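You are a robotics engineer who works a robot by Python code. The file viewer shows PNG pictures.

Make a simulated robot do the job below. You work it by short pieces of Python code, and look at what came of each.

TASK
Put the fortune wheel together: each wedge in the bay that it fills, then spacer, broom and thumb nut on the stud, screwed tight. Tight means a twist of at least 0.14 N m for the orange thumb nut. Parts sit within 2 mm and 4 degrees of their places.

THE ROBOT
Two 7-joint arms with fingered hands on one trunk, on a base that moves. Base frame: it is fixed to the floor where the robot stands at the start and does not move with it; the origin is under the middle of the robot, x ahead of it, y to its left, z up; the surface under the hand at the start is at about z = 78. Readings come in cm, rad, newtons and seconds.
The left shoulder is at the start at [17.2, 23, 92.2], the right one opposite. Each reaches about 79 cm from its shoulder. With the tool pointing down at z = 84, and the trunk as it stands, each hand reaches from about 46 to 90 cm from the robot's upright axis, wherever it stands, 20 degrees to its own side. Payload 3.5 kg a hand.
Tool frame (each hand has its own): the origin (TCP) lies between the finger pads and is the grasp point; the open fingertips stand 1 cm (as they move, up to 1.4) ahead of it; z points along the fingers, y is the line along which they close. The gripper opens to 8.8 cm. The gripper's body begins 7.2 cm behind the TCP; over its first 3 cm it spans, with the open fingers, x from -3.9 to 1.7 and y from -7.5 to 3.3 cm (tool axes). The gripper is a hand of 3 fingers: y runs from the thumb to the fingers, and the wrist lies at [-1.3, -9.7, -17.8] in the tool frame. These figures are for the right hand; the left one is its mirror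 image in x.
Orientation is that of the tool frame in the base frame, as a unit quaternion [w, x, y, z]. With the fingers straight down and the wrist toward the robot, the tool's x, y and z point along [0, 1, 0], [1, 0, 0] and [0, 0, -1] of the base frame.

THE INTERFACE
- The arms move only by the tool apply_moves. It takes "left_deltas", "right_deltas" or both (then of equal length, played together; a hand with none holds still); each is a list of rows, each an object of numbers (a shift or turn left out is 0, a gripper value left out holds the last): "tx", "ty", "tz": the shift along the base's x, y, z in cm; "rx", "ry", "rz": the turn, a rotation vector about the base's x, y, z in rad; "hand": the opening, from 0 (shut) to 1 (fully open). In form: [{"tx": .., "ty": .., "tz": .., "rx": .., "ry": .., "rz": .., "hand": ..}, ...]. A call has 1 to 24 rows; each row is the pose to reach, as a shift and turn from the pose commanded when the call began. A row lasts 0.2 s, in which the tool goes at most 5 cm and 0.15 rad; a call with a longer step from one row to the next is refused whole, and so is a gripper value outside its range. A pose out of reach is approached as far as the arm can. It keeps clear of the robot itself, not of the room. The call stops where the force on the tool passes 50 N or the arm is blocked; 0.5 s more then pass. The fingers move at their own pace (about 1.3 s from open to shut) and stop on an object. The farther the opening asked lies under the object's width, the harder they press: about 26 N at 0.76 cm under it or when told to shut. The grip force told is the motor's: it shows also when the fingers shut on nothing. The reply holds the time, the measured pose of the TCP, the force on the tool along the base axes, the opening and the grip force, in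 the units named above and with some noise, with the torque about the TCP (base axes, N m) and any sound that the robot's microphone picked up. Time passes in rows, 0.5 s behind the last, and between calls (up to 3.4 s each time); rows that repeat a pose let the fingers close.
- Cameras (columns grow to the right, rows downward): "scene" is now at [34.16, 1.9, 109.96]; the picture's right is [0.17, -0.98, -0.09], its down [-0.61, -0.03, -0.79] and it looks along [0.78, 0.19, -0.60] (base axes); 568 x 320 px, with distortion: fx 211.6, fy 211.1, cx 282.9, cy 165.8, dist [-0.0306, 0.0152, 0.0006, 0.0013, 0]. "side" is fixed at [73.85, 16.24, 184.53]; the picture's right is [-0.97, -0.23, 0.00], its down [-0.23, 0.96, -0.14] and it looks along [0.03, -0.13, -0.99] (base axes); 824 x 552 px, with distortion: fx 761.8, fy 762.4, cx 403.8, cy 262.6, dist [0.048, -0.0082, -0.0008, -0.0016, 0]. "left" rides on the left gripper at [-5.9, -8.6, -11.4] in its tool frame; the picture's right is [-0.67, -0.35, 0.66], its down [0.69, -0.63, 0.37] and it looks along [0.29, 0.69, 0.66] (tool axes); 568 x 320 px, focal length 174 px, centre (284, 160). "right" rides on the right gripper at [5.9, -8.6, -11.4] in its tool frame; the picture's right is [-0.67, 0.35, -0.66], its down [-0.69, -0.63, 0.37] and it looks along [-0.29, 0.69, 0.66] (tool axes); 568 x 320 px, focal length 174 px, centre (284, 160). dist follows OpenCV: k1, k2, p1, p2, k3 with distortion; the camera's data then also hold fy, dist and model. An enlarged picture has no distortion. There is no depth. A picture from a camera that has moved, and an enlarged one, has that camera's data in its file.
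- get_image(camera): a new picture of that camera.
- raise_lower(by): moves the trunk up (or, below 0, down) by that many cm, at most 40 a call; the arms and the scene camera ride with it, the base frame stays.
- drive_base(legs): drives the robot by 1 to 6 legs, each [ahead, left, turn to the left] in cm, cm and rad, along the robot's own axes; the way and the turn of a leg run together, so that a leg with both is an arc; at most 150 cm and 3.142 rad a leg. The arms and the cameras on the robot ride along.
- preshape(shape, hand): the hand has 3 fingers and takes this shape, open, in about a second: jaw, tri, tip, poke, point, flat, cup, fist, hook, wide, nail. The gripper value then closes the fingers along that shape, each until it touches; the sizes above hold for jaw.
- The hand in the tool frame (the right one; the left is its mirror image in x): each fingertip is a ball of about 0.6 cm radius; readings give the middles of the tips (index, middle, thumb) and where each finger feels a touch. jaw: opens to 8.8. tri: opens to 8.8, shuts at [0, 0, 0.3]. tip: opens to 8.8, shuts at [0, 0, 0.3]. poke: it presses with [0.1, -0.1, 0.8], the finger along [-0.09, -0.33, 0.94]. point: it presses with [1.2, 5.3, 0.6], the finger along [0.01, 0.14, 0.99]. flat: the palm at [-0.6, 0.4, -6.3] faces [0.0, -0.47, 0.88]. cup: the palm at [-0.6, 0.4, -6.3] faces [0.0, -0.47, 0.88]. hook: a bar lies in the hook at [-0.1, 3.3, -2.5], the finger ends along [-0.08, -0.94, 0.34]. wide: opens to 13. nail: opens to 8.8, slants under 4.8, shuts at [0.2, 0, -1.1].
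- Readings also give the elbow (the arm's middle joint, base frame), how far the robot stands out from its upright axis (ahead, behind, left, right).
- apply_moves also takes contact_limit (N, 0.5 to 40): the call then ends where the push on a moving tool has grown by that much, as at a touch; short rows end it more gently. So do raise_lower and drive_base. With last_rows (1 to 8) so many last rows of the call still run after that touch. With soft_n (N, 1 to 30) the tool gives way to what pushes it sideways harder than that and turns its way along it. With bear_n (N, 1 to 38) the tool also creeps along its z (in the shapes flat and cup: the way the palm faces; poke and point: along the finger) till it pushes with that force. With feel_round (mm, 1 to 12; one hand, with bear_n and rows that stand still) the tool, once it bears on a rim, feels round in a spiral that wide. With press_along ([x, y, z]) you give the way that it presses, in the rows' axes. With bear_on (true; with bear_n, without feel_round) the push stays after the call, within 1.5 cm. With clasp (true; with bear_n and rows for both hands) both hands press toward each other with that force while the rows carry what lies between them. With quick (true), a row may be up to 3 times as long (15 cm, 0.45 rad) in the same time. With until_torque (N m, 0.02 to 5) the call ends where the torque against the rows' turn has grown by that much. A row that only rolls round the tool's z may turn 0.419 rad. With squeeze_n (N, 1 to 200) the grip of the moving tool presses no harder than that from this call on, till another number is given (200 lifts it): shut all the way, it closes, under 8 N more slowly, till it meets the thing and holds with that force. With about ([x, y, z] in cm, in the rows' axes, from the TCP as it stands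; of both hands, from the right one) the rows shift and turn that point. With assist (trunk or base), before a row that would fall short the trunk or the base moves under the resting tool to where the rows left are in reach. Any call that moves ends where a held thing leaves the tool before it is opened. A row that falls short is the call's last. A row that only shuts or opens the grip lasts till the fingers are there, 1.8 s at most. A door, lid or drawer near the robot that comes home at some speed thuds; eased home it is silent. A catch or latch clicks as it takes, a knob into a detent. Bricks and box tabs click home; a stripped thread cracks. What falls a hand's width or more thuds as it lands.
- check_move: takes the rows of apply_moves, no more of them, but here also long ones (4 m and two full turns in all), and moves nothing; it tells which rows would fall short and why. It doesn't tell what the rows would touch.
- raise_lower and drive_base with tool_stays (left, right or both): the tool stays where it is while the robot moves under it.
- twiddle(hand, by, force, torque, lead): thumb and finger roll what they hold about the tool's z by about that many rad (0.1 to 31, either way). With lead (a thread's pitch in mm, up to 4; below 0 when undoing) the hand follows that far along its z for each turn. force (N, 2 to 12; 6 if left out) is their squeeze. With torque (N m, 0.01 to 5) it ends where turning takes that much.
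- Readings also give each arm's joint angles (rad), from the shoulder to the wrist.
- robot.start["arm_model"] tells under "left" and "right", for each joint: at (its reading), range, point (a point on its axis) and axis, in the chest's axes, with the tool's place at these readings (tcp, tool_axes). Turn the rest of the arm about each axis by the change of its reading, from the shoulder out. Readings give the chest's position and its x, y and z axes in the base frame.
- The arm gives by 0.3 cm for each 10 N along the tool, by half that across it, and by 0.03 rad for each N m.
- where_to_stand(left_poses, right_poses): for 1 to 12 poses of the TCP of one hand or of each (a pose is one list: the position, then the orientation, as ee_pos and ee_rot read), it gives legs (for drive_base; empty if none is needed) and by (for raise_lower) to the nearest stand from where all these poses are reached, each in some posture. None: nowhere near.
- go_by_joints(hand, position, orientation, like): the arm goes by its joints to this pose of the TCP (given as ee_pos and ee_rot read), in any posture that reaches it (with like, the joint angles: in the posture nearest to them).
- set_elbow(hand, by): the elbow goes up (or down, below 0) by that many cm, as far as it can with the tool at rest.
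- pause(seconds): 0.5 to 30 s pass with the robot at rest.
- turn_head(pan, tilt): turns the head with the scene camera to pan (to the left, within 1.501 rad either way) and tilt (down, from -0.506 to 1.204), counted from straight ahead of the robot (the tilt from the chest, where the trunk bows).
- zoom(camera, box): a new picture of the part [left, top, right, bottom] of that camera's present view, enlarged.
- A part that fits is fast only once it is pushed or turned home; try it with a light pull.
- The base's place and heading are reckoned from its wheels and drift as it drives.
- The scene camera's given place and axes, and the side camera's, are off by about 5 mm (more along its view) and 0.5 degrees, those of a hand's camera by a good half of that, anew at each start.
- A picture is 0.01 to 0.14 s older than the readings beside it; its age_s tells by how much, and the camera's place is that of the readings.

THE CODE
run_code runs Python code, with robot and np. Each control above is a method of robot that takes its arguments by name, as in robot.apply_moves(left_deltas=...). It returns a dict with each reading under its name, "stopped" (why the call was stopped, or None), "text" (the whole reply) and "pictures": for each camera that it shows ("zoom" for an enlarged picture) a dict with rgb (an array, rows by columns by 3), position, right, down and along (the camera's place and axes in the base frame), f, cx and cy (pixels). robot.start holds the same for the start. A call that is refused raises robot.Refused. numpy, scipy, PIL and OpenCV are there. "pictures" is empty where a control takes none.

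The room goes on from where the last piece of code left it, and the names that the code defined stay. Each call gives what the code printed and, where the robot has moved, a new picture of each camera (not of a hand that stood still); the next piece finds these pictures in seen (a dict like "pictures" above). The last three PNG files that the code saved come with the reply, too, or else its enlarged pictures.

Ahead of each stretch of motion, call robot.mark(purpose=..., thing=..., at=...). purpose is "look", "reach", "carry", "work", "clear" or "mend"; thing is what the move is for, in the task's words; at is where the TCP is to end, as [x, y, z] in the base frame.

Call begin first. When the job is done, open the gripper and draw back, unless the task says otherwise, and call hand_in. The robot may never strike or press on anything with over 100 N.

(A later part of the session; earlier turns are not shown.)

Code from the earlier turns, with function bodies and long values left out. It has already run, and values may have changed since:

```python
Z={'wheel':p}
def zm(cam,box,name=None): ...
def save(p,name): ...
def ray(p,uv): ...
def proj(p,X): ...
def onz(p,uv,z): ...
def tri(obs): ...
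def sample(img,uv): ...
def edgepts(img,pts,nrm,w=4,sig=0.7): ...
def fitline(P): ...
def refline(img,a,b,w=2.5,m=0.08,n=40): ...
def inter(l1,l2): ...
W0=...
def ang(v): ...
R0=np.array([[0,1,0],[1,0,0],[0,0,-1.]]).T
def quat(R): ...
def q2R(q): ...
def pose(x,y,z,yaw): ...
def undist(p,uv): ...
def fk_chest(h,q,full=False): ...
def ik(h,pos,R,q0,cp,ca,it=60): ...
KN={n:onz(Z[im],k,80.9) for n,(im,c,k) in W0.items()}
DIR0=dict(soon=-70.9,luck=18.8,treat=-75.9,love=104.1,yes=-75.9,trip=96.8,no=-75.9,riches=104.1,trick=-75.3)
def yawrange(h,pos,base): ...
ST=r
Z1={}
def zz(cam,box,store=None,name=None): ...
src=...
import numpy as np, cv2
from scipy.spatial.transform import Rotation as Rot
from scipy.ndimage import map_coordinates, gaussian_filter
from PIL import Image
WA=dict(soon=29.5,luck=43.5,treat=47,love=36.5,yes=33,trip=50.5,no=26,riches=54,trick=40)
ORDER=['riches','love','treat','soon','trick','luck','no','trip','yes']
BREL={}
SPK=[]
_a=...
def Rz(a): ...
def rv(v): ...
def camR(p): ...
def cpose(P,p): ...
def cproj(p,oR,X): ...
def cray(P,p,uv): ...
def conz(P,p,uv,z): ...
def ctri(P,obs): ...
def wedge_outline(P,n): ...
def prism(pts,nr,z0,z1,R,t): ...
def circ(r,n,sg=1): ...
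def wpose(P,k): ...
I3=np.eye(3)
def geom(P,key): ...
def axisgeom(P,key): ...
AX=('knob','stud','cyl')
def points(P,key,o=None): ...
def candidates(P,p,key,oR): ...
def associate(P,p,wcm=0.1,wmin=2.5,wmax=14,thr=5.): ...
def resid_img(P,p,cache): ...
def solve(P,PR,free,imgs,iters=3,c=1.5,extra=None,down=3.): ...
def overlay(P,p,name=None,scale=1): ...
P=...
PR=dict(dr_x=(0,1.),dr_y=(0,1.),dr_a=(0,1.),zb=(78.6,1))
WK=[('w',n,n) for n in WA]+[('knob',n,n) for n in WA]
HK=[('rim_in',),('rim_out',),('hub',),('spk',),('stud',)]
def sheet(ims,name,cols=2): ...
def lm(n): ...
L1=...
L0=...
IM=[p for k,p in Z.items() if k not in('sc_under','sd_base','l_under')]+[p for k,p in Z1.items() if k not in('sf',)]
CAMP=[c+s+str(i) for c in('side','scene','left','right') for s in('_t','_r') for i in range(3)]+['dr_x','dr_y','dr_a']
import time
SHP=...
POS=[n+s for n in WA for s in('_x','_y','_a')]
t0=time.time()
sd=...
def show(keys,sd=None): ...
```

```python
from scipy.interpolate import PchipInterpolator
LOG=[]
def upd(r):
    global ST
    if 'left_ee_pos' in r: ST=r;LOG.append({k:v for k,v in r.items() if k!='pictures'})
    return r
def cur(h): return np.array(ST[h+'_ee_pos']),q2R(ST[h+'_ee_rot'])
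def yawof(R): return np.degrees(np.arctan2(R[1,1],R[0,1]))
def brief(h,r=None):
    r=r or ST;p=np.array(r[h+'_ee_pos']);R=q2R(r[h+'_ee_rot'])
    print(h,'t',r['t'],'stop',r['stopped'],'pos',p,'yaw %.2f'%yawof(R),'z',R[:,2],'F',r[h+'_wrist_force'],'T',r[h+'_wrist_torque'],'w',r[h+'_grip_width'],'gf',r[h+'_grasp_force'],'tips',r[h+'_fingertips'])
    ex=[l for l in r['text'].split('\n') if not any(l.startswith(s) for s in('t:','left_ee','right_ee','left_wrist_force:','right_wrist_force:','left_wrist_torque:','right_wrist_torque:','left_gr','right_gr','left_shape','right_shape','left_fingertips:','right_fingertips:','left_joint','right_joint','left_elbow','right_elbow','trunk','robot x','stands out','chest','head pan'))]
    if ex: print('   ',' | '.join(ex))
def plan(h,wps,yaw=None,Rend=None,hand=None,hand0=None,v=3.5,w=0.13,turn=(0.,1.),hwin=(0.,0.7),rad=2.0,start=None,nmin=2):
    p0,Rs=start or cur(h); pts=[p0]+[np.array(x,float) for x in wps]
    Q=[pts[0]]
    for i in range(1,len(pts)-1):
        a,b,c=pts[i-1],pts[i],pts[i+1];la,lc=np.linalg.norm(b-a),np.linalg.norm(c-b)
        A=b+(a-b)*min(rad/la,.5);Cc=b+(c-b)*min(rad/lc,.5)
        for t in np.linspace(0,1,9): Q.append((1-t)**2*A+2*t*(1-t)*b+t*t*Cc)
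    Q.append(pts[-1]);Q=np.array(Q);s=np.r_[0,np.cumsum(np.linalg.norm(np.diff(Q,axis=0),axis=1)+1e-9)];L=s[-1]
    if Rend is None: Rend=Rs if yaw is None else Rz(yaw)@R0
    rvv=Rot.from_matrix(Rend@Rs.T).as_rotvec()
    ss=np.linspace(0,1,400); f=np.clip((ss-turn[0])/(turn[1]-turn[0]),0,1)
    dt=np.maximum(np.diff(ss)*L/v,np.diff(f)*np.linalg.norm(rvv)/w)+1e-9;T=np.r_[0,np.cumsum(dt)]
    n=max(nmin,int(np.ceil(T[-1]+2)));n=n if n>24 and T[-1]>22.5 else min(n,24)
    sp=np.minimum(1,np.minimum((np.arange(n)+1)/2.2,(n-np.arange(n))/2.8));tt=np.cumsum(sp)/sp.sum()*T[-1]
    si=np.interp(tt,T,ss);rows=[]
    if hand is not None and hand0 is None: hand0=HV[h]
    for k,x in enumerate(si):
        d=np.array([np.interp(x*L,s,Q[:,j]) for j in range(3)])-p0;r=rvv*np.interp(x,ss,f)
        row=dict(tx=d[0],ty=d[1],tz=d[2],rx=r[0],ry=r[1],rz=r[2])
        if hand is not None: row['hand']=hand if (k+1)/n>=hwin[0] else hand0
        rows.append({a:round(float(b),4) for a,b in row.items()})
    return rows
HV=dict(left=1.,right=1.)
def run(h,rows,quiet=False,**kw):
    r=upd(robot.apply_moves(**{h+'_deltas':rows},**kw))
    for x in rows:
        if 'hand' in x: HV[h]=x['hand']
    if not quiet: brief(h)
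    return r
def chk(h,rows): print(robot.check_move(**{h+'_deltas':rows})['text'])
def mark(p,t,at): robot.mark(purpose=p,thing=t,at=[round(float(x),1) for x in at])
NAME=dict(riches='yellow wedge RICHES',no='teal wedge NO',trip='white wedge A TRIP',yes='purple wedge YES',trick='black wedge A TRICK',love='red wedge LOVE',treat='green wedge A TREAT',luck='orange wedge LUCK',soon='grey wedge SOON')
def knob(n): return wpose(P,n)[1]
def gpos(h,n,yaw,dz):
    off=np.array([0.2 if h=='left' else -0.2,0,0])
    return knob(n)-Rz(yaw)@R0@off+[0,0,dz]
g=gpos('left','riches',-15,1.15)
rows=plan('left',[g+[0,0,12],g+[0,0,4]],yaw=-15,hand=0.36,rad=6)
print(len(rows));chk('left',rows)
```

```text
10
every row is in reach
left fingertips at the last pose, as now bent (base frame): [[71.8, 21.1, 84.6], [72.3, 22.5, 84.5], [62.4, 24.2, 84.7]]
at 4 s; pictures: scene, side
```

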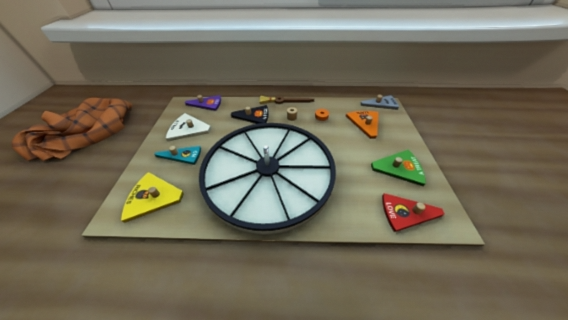

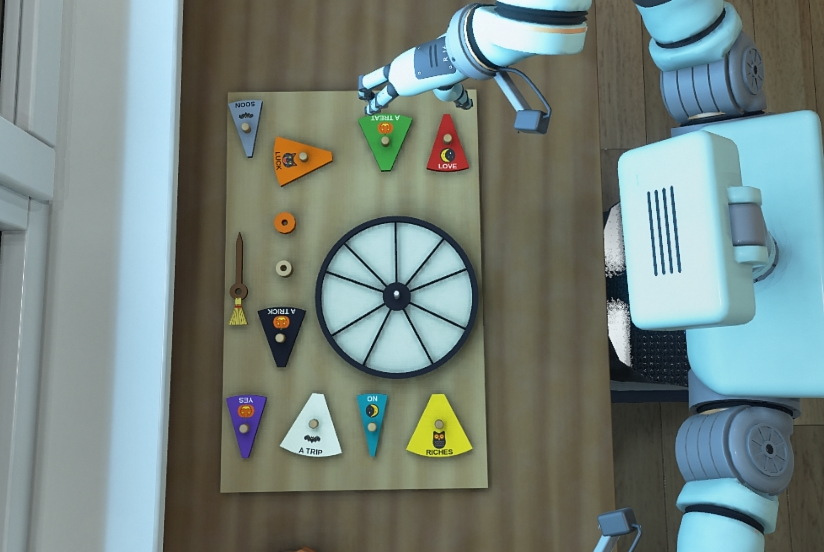

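```python
mark('reach',NAME['riches'],g)
rows=plan('left',[g+[0,0,12],g+[0,0,3]],yaw=-15,hand=0.36,rad=6)
r=run('left',rows); print(g+[0,0,3]); print(r['pictures'].keys())
def boxfor(cam,X,pad=0.8,minw=None):
    p=dict(robot.get_image(camera=cam)['pictures'][cam]);p['cam']=cam
    u=cproj(p,cpose(P,p),X);H,W=p['rgb'].shape[:2];lo,hi=u.min(0)-4,u.max(0)+4
    w=max(hi[0]-lo[0],(hi[1]-lo[1])*W/H,minw or W/6);hh=w*H/W;w=min(w,W);hh=min(hh,H);c=(lo+hi)/2
    x0=np.clip(c[0]-w/2,0,W-w);y0=np.clip(c[1]-hh/2,0,H-hh)
    return [x0,y0,x0+w,y0+hh],p
def look(cam,X,keys=None,minw=None):
    b,p0=boxfor(cam,np.atleast_2d(X),minw=minw);p=zz(cam,b);p['keys']=keys or [];p['st']=ST;return p
def wpts(n,k=None): return points(P,('w',n,k or n))
def tipsw(h,st=None):
    st=st or ST;return np.array(st[h+'_ee_pos'])+np.array(st[h+'_fingertips'])@q2R(st[h+'_ee_rot']).T
def drawtips(im,p,h,st=None,scale=1):
    oR=cpose(P,p)
    for X in tipsw(h,st or p.get('st')):
        u=cproj(p,oR,X)[0];d=(X-oR[0])@oR[1][:,2]
        b=np.linspace(0,2*np.pi,40);v=(X-oR[0])/np.linalg.norm(X-oR[0]);e1=np.cross(v,[0,0,1.]);e1/=np.linalg.norm(e1);e2=np.cross(v,e1)
        uu=cproj(p,oR,X+0.6*(np.cos(b)[:,None]*e1+np.sin(b)[:,None]*e2))
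        cv2.polylines(im,[(((uu+.5)*scale-.5)*16).astype(np.int32)],True,(255,60,0),1,cv2.LINE_AA,4)
    return im
A1=look('left',np.vstack([wpts('riches'),tipsw('left')]),WK+HK)
A2=look('left',points(P,('rim_out',)),WK+HK)
A3=look('scene',np.vstack([wpts('riches'),tipsw('left')+[0,0,2]]),WK+HK)
A4=look('side',np.vstack([wpts('riches'),tipsw('left')]),WK+HK)
sheet([drawtips(overlay(P,p),p,'left') for p in(A1,A2,A3,A4)],'a.png')
```

```text
left t 6.7 stop None pos [67.23 22.91 83.92] yaw -14.95 z [ 0.001 -0.002 -1.   ] F [0.5, 0.2, -1.1] T [0.02, 0.0, 0.0] w 3.22 gf 0.0 tips [[-0.48, 2.15, 0.44], [0.97, 2.26, 0.2], [-0.04, -2.2, 0.25]]
    left joints allow a turn about the tool's z of: [1.396, -1.222]
[67.289 23.013 83.585]
dict_keys([])
at 7 s; pictures: scene, left, side, a.png
```

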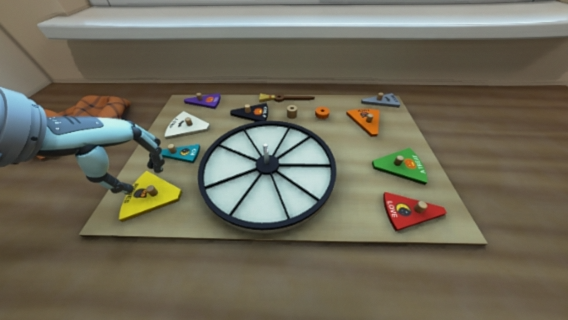

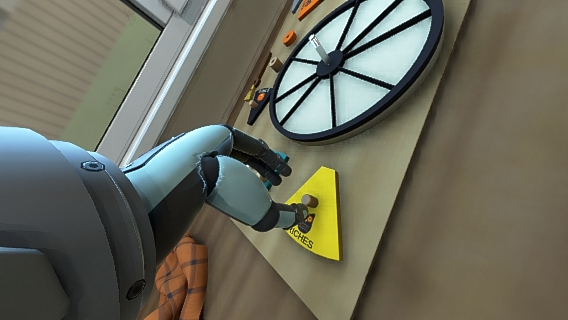

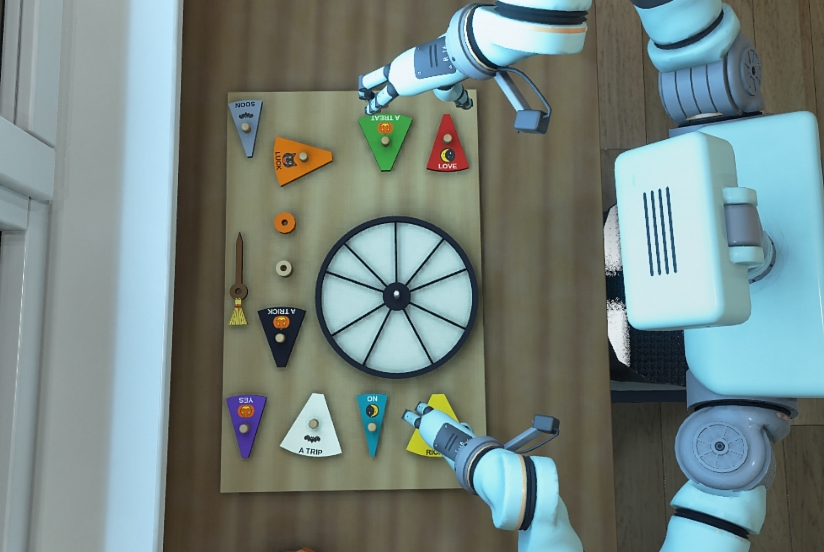

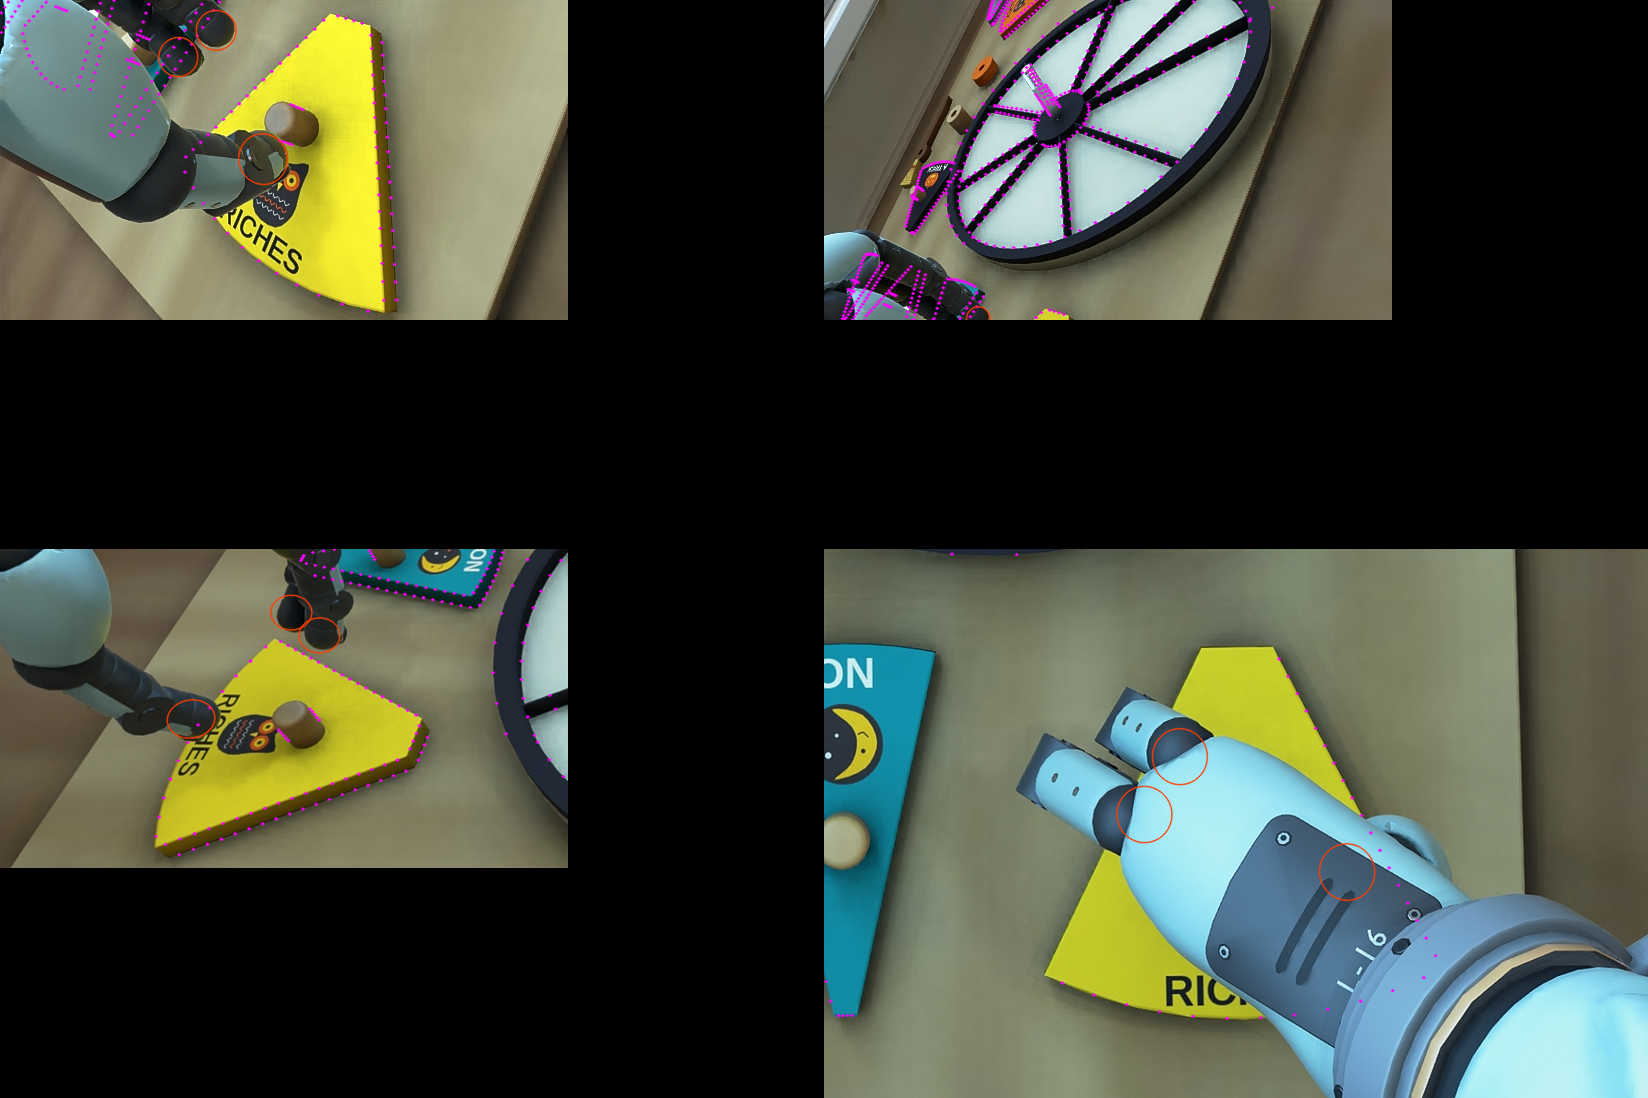

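```python
B1=zz('left',[190,115,330,240]);B3=zz('scene',[65,120,185,205])
B1['st']=B3['st']=ST
def grid(im,step=50):
    im=im.copy()
    for x in range(0,im.shape[1],step*2): cv2.putText(im,str(x//2),(x+2,12),0,.4,(255,255,0),1);cv2.line(im,(x,0),(x,im.shape[0]),(255,255,0),1)
    for y in range(0,im.shape[0],step*2): cv2.putText(im,str(y//2),(2,y+12),0,.4,(255,255,0),1);cv2.line(im,(0,y),(im.shape[1],y),(255,255,0),1)
    return im
def up2(p,gam=0.6): return (255*(cv2.resize(p['rgb'],None,fx=2,fy=2,interpolation=cv2.INTER_CUBIC)/255.)**gam).astype(np.uint8)
sheet([grid(drawtips(up2(p),p,'left',scale=2)) for p in(B1,B3)],'a.png',1)
```

```text
at 7 s; pictures: a.png
```

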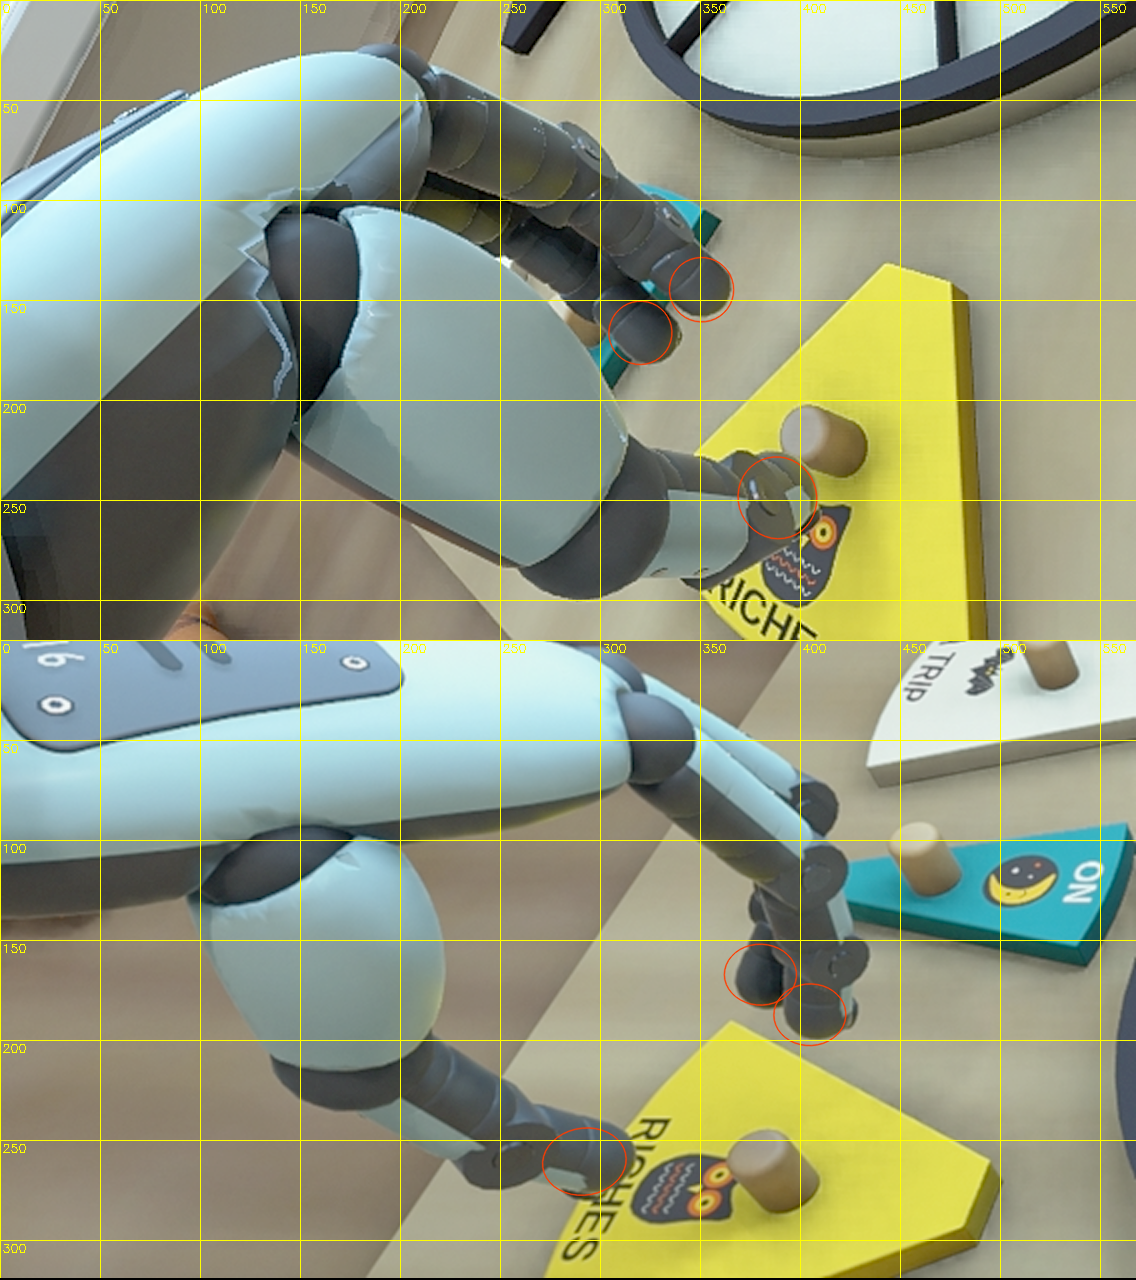

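```python
p,R=cur('left')
for nm,a,b in[('iMCP',(200,42),(323,48)),('iPIP',(295,75),(408,117)),('iDIP',(333,108),(423,162)),('tMCP',(295,262),(172,203)),('tIP',(383,247),(248,262)),('tbase',(165,150),(150,120)),('itip',(349,143),(407,184)),('mtip',(322,166),(383,168))]:
    X,e=ctri(P,[(B1,a),(B3,b)]);print(nm,R.T@(X-p),e)
def capsules(h,st):
    tp=np.array(st[h+'_fingertips']);m=np.array([1,1,1.]) if h=='left' else np.array([-1,1,1.])
    i,md,t=tp[0],tp[1],tp[2];L=[]
    def a(x): return np.array(x,float)*m
    for tip,mc in((i,a([-.7,1.9,-6.3])),(md,a([1.3,1.9,-6.6]))):
        pip=np.array([(tip[0]+mc[0])/2,3.3+.5*tip[1],-3.0]);dip=np.array([tip[0],tip[1]+1.2,-1.0])
        L+=[(mc,pip,1.2),(pip,dip,1.1),(dip,tip,.9)]
    mcp=np.array([0,-3.4+.55*t[1],-3.3]);ip=np.array([t[0],t[1]-1.4,-.7])
    L+=[(a([0,-3,-7.5]),mcp,1.9),(mcp,ip,1.2),(ip,t,.95)]
    L+=[(a([-.6,1,-6.8]),a([0,-5.5,-11.5]),2.1),(a([1.3,1,-6.8]),a([1.7,-5.5,-11.5]),2.1),(a([1,-6.5,-13.5]),a([1.3,-9.7,-17.8]),4.5)]
    p=np.array(st[h+'_ee_pos']);R=q2R(st[h+'_ee_rot']);W=[(p+R@x,p+R@y,r) for x,y,r in L]
    return W,[(p+R@a([1.3,-9.7,-17.8]),np.array(st[h+'_elbow']),5.5),(p+R@a([-6.3,-9.4,-12.3]),p+R@a([-2,-9,-15]),2.6)]
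def seghit(o,X,a,b,r):
    s=np.linspace(0,1,max(2,int(np.linalg.norm(b-a)/r*2.5)+1));Cn=a+s[:,None]*(b-a)
    d=X-o;L=np.linalg.norm(d,axis=1);d=d/L[:,None];t=np.clip(d@(Cn-o).T,0,L[:,None])
    dist2=np.sum((Cn-o)**2,1)[None]-2*t*(d@(Cn-o).T)+t*t
    return (dist2<r*r).any(1)
def mkvis(p):
    st=p['st'];caps=[]
    for h in('left','right'):
        W,E=capsules(h,st);caps+=W[:-1]
        if p['cam']!=h: caps+=W[-1:]+E
    def vis(P,key,X,o):
        v=np.ones(len(X),bool)
        for a,b,r in caps: v&=~seghit(o,X,a,b,r)
        return v
    p['vis']=vis
def overlay(P,p,scale=1,gam=1):
    im=p['rgb'].copy()
    if scale!=1: im=cv2.resize(im,None,fx=scale,fy=scale,interpolation=cv2.INTER_CUBIC)
    if gam!=1: im=(255*(im/255.)**gam).astype(np.uint8)
    oR=cpose(P,p)
    for key in p['keys']:
        X,tan,vis,sep=candidates(P,p,key,oR)
        if 'vis' in p: vis=vis&p['vis'](P,key,X,oR[0])
        vis=vis&((X-oR[0])@oR[1][:,2]>2)
        for u in cproj(p,oR,X[vis]) if vis.any() else []:
            if np.abs(u).max()<3000: cv2.circle(im,tuple(int(x) for x in ((u+.5)*scale-.5)*16),16,(255,0,255),-1,cv2.LINE_AA,4)
    return im
def addgrp(g,st=0.03,sr=0.001):
    ks=[]
    for i in range(3):
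        P[g+'_t%d'%i]=0.;P[g+'_r%d'%i]=0.;PR[g+'_t%d'%i]=(0,st);PR[g+'_r%d'%i]=(0,sr);ks+=[g+'_t%d'%i,g+'_r%d'%i]
    return ks
GRP=[]
for p in IM:
    if p['cam']!='side':
        p['grp']='g'+p['cam']+('0' if p.get('old') else '1')
for g in sorted({p['grp'] for p in IM if 'grp' in p}): GRP+=addgrp(g,sr=0.0006)
for p in(A1,A2,A3,A4): mkvis(p)
A1['grp']=A2['grp']='gl2';A3['grp']='gs2';GRP+=addgrp('gl2',sr=0.0006)+addgrp('gs2',sr=0.0006)
IM+=[A1,A2,A3]
for w in(0.2,0.1,0.08):
    for p in(A1,A2,A3): associate(P,p,w)
    sd,r=solve(P,PR,CAMP+SHP+POS+GRP,IM,c=1.2)
show(CAMP,sd);show(SHP,sd);show(POS,sd)
print(' '.join('%s=%.4f'%(k,P[k]) for k in GRP))
sheet([drawtips(overlay(P,p),p,'left') for p in(A1,A2,A3,B1 if B1.setdefault('keys',[]) is not None else B1)],'a.png')
```

```text
iMCP [-1.066  2.529 -6.446] [0.112 0.112]
iPIP [-1.289  3.431 -2.661] [0.048 0.048]
iDIP [-1.077  3.062 -0.559] [0.058 0.058]
tMCP [ 0.017 -3.336 -4.158] [0.102 0.102]
tIP [-0.921 -3.166 -1.629] [0.036 0.036]
tbase [-0.993 -2.218 -7.586] [0.086 0.086]
itip [-0.432  2.289  0.465] [0.018 0.018]
mtip [0.979 2.324 0.351] [0.008 0.008]
side_t0=-0.424(0.201) side_t1=0.037(0.175) side_t2=-0.701(0.208) side_r0=0.002(0.001) side_r1=0.000(0.002) side_r2=0.001(0.002) scene_t0=1.162(0.097) scene_t1=-0.322(0.126) scene_t2=1.349(0.126) scene_r0=0.003(0.001) scene_r1=0.005(0.002) scene_r2=0.001(0.002) left_t0=0.138(0.120) left_t1=-0.085(0.103) left_t2=0.111(0.123) left_r0=-0.002(0.002) left_r1=0.000(0.001) left_r2=0.004(0.002) right_t0=0.179(0.137) right_t1=-0.266(0.110) right_t2=0.006(0.128) right_r0=-0.005(0.002) right_r1=-0.001(0.001) right_r2=-0.002(0.002) dr_x=-0.186(0.047) dr_y=0.168(0.054) dr_a=0.415(0.032)
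wh=0.225(0.009) wro=10.424(0.031) wrk=6.075(0.028) wt=0.781(0.005) rk=0.591(0.004) zb=78.606(0.163) hk=1.359(0.045) zst=84.695(0.180) cx=77.139(0.103) cy=7.679(0.106) ca=104.703(0.132) Ri=10.450(0.020) Ro=11.251(0.022) Rh=1.946(0.006) zf=79.829(0.162) zr=80.572(0.162) zh=80.609(0.162) zs=80.356(0.162) ws=0.137(0.002) rs=0.396(0.006) soon_in=2.115(0.031) luck_in=2.111(0.031) treat_in=2.112(0.029) love_in=2.109(0.031) yes_in=2.124(0.031) trip_in=2.102(0.028) no_in=2.122(0.031) riches_in=2.115(0.026) trick_in=2.124(0.028)
soon_x=103.617(0.149) soon_y=-10.633(0.156) soon_a=-70.637(0.188) luck_x=94.633(0.134) luck_y=-8.441(0.138) luck_a=19.177(0.173) treat_x=83.942(0.126) treat_y=-13.398(0.126) treat_a=-75.587(0.193) love_x=75.423(0.120) love_y=-15.787(0.117) love_a=104.416(0.169) yes_x=92.834(0.127) yes_y=29.762(0.133) yes_a=-75.545(0.176) trip_x=83.954(0.114) trip_y=27.017(0.118) trip_a=97.120(0.177) no_x=76.189(0.105) no_y=25.584(0.107) no_a=-75.589(0.174) riches_x=67.492(0.095) riches_y=23.138(0.096) riches_a=104.441(0.161) trick_x=91.294(0.120) trick_y=16.985(0.127) trick_a=-75.586(0.168)
gleft0_t0=0.0138 gleft0_r0=0.0001 gleft0_t1=0.0126 gleft0_r1=0.0003 gleft0_t2=-0.0084 gleft0_r2=0.0005 gleft1_t0=-0.0077 gleft1_r0=0.0001 gleft1_t1=-0.0003 gleft1_r1=0.0001 gleft1_t2=-0.0027 gleft1_r2=0.0001 gright0_t0=-0.0066 gright0_r0=-0.0001 gright0_t1=-0.0204 gright0_r1=0.0002 gright0_t2=0.0228 gright0_r2=-0.0002 gright1_t0=0.0033 gright1_r0=0.0001 gright1_t1=0.0226 gright1_r1=-0.0002 gright1_t2=-0.0207 gright1_r2=0.0002 gscene0_t0=-0.0088 gscene0_r0=0.0001 gscene0_t1=0.0075 gscene0_r1=-0.0001 gscene0_t2=-0.0078 gscene0_r2=-0.0000 gscene1_t0=0.0101 gscene1_r0=-0.0000 gscene1_t1=-0.0054 gscene1_r1=0.0002 gscene1_t2=0.0090 gscene1_r2=0.0000 gl2_t0=-0.0091 gl2_r0=-0.0002 gl2_t1=-0.0135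 gl2_r1=-0.0002 gl2_t2=0.0098 gl2_r2=-0.0006 gs2_t0=0.0036 gs2_r0=-0.0001 gs2_t1=-0.0035 gs2_r1=-0.0001 gs2_t2=-0.0026 gs2_r2=-0.0000
at 7 s; pictures: a.png
```

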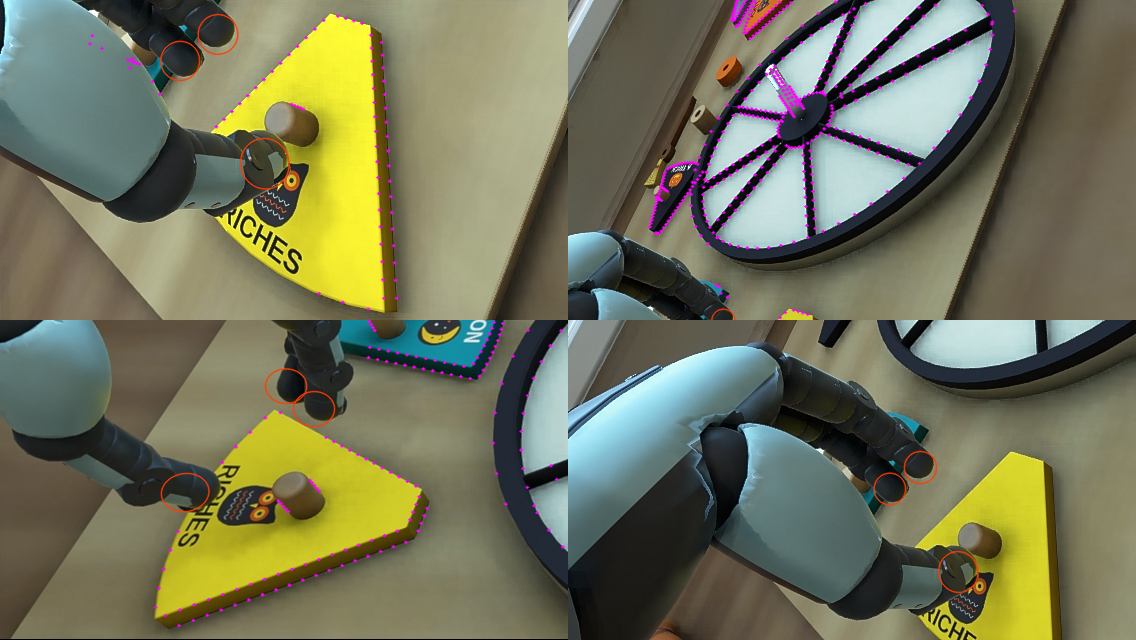

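```python
def tippt(h,st,i):
    X=tipsw(h,st)[i];return lambda P: X
B1['pts']=[(tippt('left',ST,i),uv,.5) for i,uv in enumerate([(351,142),(323,166),(388,248)])]
B3['pts']=[(tippt('left',ST,i),uv,.5) for i,uv in enumerate([(407,183),(384,168),(297,259)])]
B1['grp']='gl2';B3['grp']='gs2'
for p in(B1,B3): p['keys']=WK+HK;mkvis(p);associate(P,p,.1)
IM+=[B1,B3]
for it in range(2): sd,r=solve(P,PR,CAMP+SHP+POS+GRP,IM,c=2.5)
show(CAMP,sd);show(SHP,sd);show(POS[21:24],sd)
sheet([drawtips(overlay(P,p,2,.6),p,'left',scale=2) for p in(B1,B3)],'a.png',1)
```

```text
side_t0=-0.315(0.185) side_t1=0.167(0.141) side_t2=-0.656(0.155) side_r0=0.001(0.001) side_r1=0.000(0.002) side_r2=-0.001(0.002) scene_t0=1.070(0.061) scene_t1=-0.281(0.048) scene_t2=1.275(0.092) scene_r0=0.003(0.001) scene_r1=0.004(0.002) scene_r2=-0.000(0.001) left_t0=0.149(0.043) left_t1=0.009(0.044) left_t2=0.005(0.088) left_r0=-0.003(0.001) left_r1=-0.001(0.001) left_r2=0.003(0.001) right_t0=0.089(0.084) right_t1=-0.302(0.060) right_t2=-0.098(0.092) right_r0=-0.004(0.001) right_r1=-0.002(0.001) right_r2=-0.004(0.001) dr_x=-0.170(0.042) dr_y=0.126(0.048) dr_a=0.415(0.031)
wh=0.225(0.008) wro=10.410(0.029) wrk=6.068(0.025) wt=0.782(0.005) rk=0.590(0.003) zb=78.667(0.081) hk=1.363(0.040) zst=84.752(0.109) cx=76.991(0.073) cy=7.767(0.048) ca=104.792(0.118) Ri=10.438(0.018) Ro=11.238(0.020) Rh=1.943(0.006) zf=79.886(0.080) zr=80.627(0.080) zh=80.673(0.080) zs=80.428(0.080) ws=0.135(0.002) rs=0.395(0.005) soon_in=2.112(0.029) luck_in=2.111(0.029) treat_in=2.112(0.027) love_in=2.106(0.029) yes_in=2.123(0.029) trip_in=2.098(0.026) no_in=2.119(0.028) riches_in=2.112(0.024) trick_in=2.122(0.026)
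riches_x=67.333(0.058) riches_y=23.194(0.042) riches_a=104.525(0.144)
at 7 s; pictures: a.png
```

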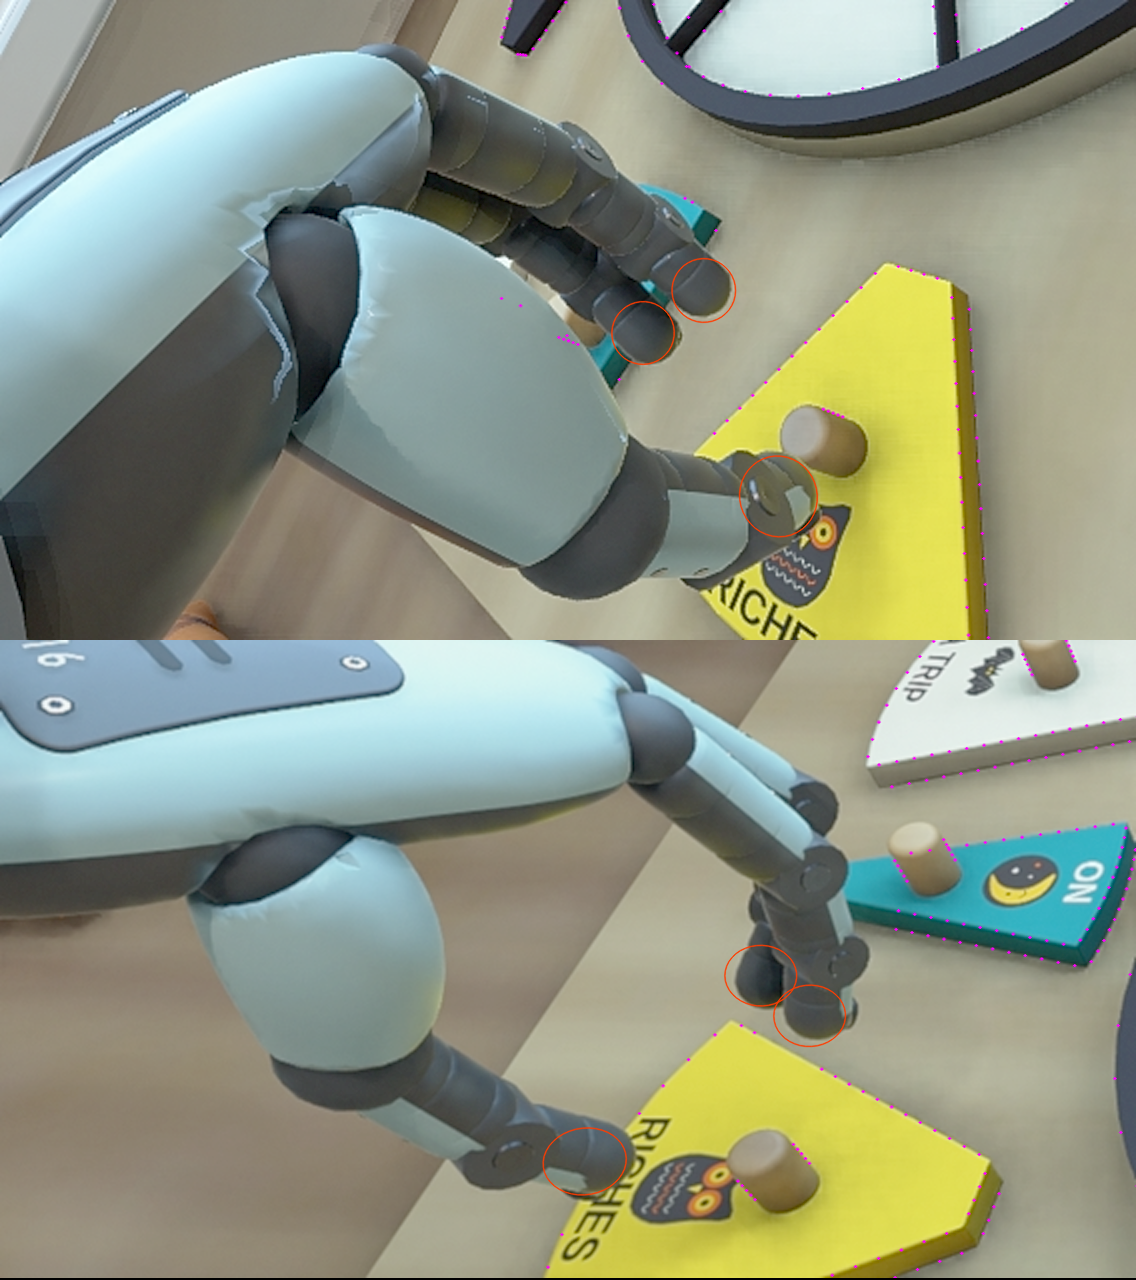

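```python
def gpos(h,n,yaw,dz=1.17):
    off=np.array([0.22 if h=='left' else -0.2,0.1,0])
    return knob(n)-Rz(yaw)@R0@off+[0,0,dz]
g=gpos('left','riches',-15)
p,R=cur('left')
rows=plan('left',[[g[0],g[1],p[2]-1],g],yaw=-15,hand=0.25,v=1.2,rad=.5)
r=run('left',rows,contact_limit=4);print(g)
A1=look('left',np.vstack([wpts('riches'),tipsw('left')]),WK+HK);mkvis(A1)
A3=look('scene',np.vstack([wpts('riches'),tipsw('left')+[0,0,1]]),WK+HK);mkvis(A3)
sheet([drawtips(overlay(P,p,2,.7),p,'left',scale=2) for p in(A1,A3)],'a.png',1)
```

```text
left t 8.9 stop stopped in row 5 (left hand): the force on the tool changed by as much as was asked; the commanded pose now lies on the row's line, as far along as the tool got pos [67.37 23.09 80.72] yaw -14.95 z [-0.002 -0.001 -1.   ] F [0.7, 1.1, 0.2] T [0.02, 0.02, -0.01] w 2.07 gf 0.2 tips [[-0.53, 1.76, 0.4], [0.93, 1.72, 0.46], [0.03, -1.84, 0.36]]
    left joints allow a turn about the tool's z of: [1.571, -1.222] | stopped in row 5 (left hand): the force on the tool changed by as much as was asked; the commanded pose now lies on the row's line, as far along as the tool got
[67.18  23.008 80.618]
at 9 s; pictures: scene, left, side, a.png
```

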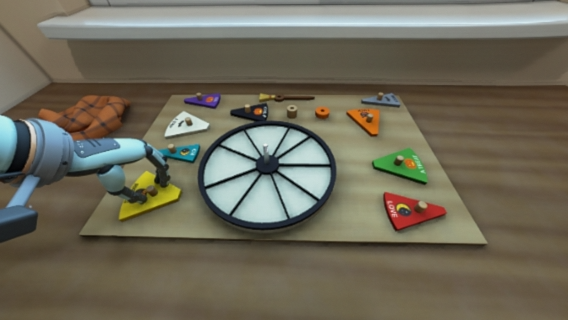

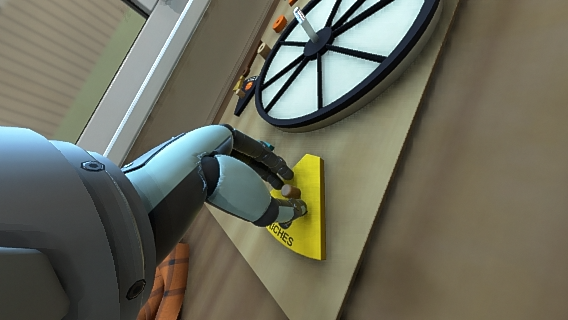

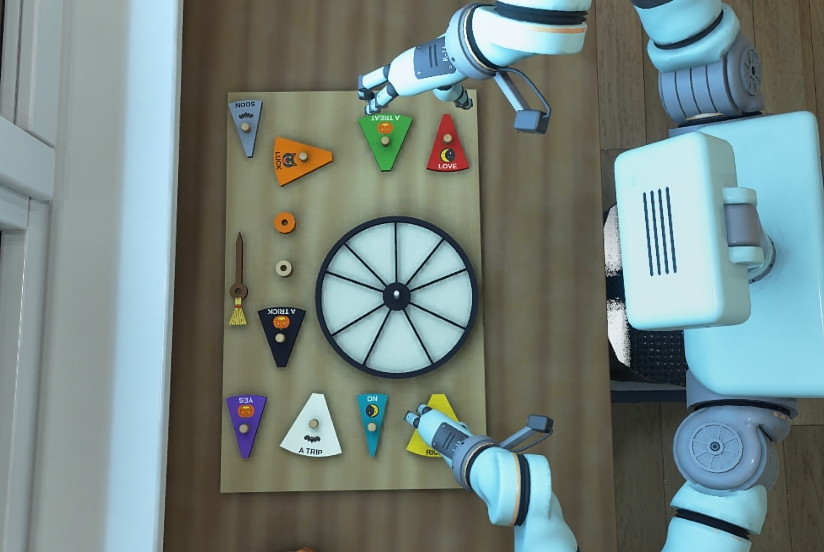

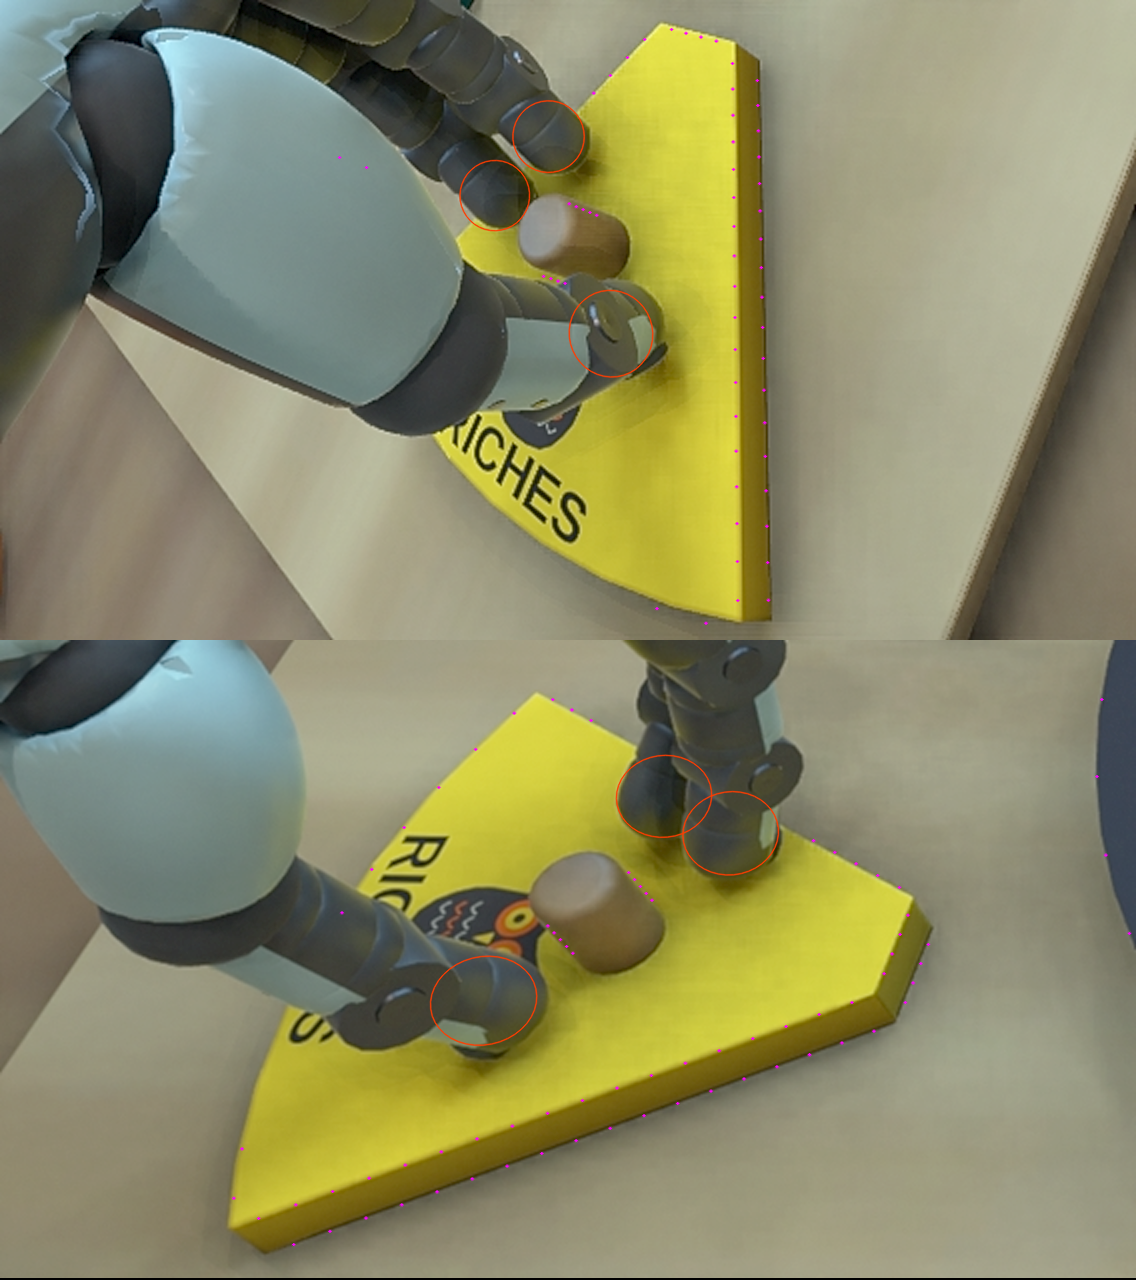

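```python
p,R=cur('left');d=g-p
r=run('left',[dict(tx=float(d[0])*.8,ty=float(d[1])*.8,tz=0.03),dict(tx=float(d[0])*.8,ty=float(d[1])*.8,tz=0.03,hand=0.)],squeeze_n=8)
print(r['text'])
A1=look('left',np.vstack([wpts('riches'),tipsw('left')]),WK+HK);mkvis(A1)
A3=look('scene',np.vstack([wpts('riches'),tipsw('left')+[0,0,1]]),WK+HK);mkvis(A3)
sheet([drawtips(overlay(P,p,2,.7),p,'left',scale=2) for p in(A1,A3)],'a.png',1)
```

```text
left t 10.4 stop None pos [67.14 22.85 80.71] yaw -14.95 z [-0.002 -0.001 -1.   ] F [-0.2, 0.4, 1.0] T [-0.01, 0.02, 0.01] w 0.41 gf 5.4 tips [[-0.46, 0.55, 0.31], [0.93, 0.82, 0.36], [-0.01, -1.03, 0.18]]
    left_touch: [[-0.22, 0.34, 0.38], [0.77, 0.51, 0.49], [0.09, -0.64, 0.28]] | left joints allow a turn about the tool's z of: [1.571, -1.222]
t: 10.4
left_ee_pos: [67.14, 22.85, 80.71]
left_ee_rot: [0.0, 0.793, 0.609, -0.001]
left_wrist_force: [-0.2, 0.4, 1.0]
left_wrist_torque: [-0.01, 0.02, 0.01]
left_grip_width: 0.41
left_grasp_force: 5.4
left_shape: jaw
left_fingertips: [[-0.46, 0.55, 0.31], [0.93, 0.82, 0.36], [-0.01, -1.03, 0.18]]
left_touch: [[-0.22, 0.34, 0.38], [0.77, 0.51, 0.49], [0.09, -0.64, 0.28]]
left_joint angles: [1.473, 1.637, -0.639, 2.367, 1.85, -1.382, 1.108]
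left_elbow: [38.1, 47.47, 95.07]
right_ee_pos: [78.53, -9.88, 108.3]
right_ee_rot: [-0.002, 0.612, 0.79, -0.001]
right_wrist_force: [0.7, -0.3, 0.3]
right_wrist_torque: [0.02, -0.01, -0.01]
right_grip_width: 8.76
right_grasp_force: 0.0
right_shape: jaw
right_fingertips: [[0.53, 4.96, 0.17], [-0.91, 5.01, 0.33], [0.02, -5.09, 0.08]]
right_joint angles: [2.841, 1.234, -1.419, 1.653, -2.126, 2.142, -2.855]
right_elbow: [64.43, -38.1, 112.14]
left joints allow a turn about the tool's z of: [1.571, -1.222]
trunk travel left (down, up): [-2.3, 43.2]
robot x, y, heading: [22.31, -9.27, 0.256]
stands out: [60.8, 25.6, 56.9, 45.1]
chest position: [33.4, -6.33, 91.37]
chest axes: [[0.8534, 0.2216, -0.4718], [-0.2516, 0.9678, -0.0005], [0.4565, 0.1191, 0.8817]]
head pan, tilt: [0.031, 0.38]
at 10 s; pictures: scene, left, side, a.png
```

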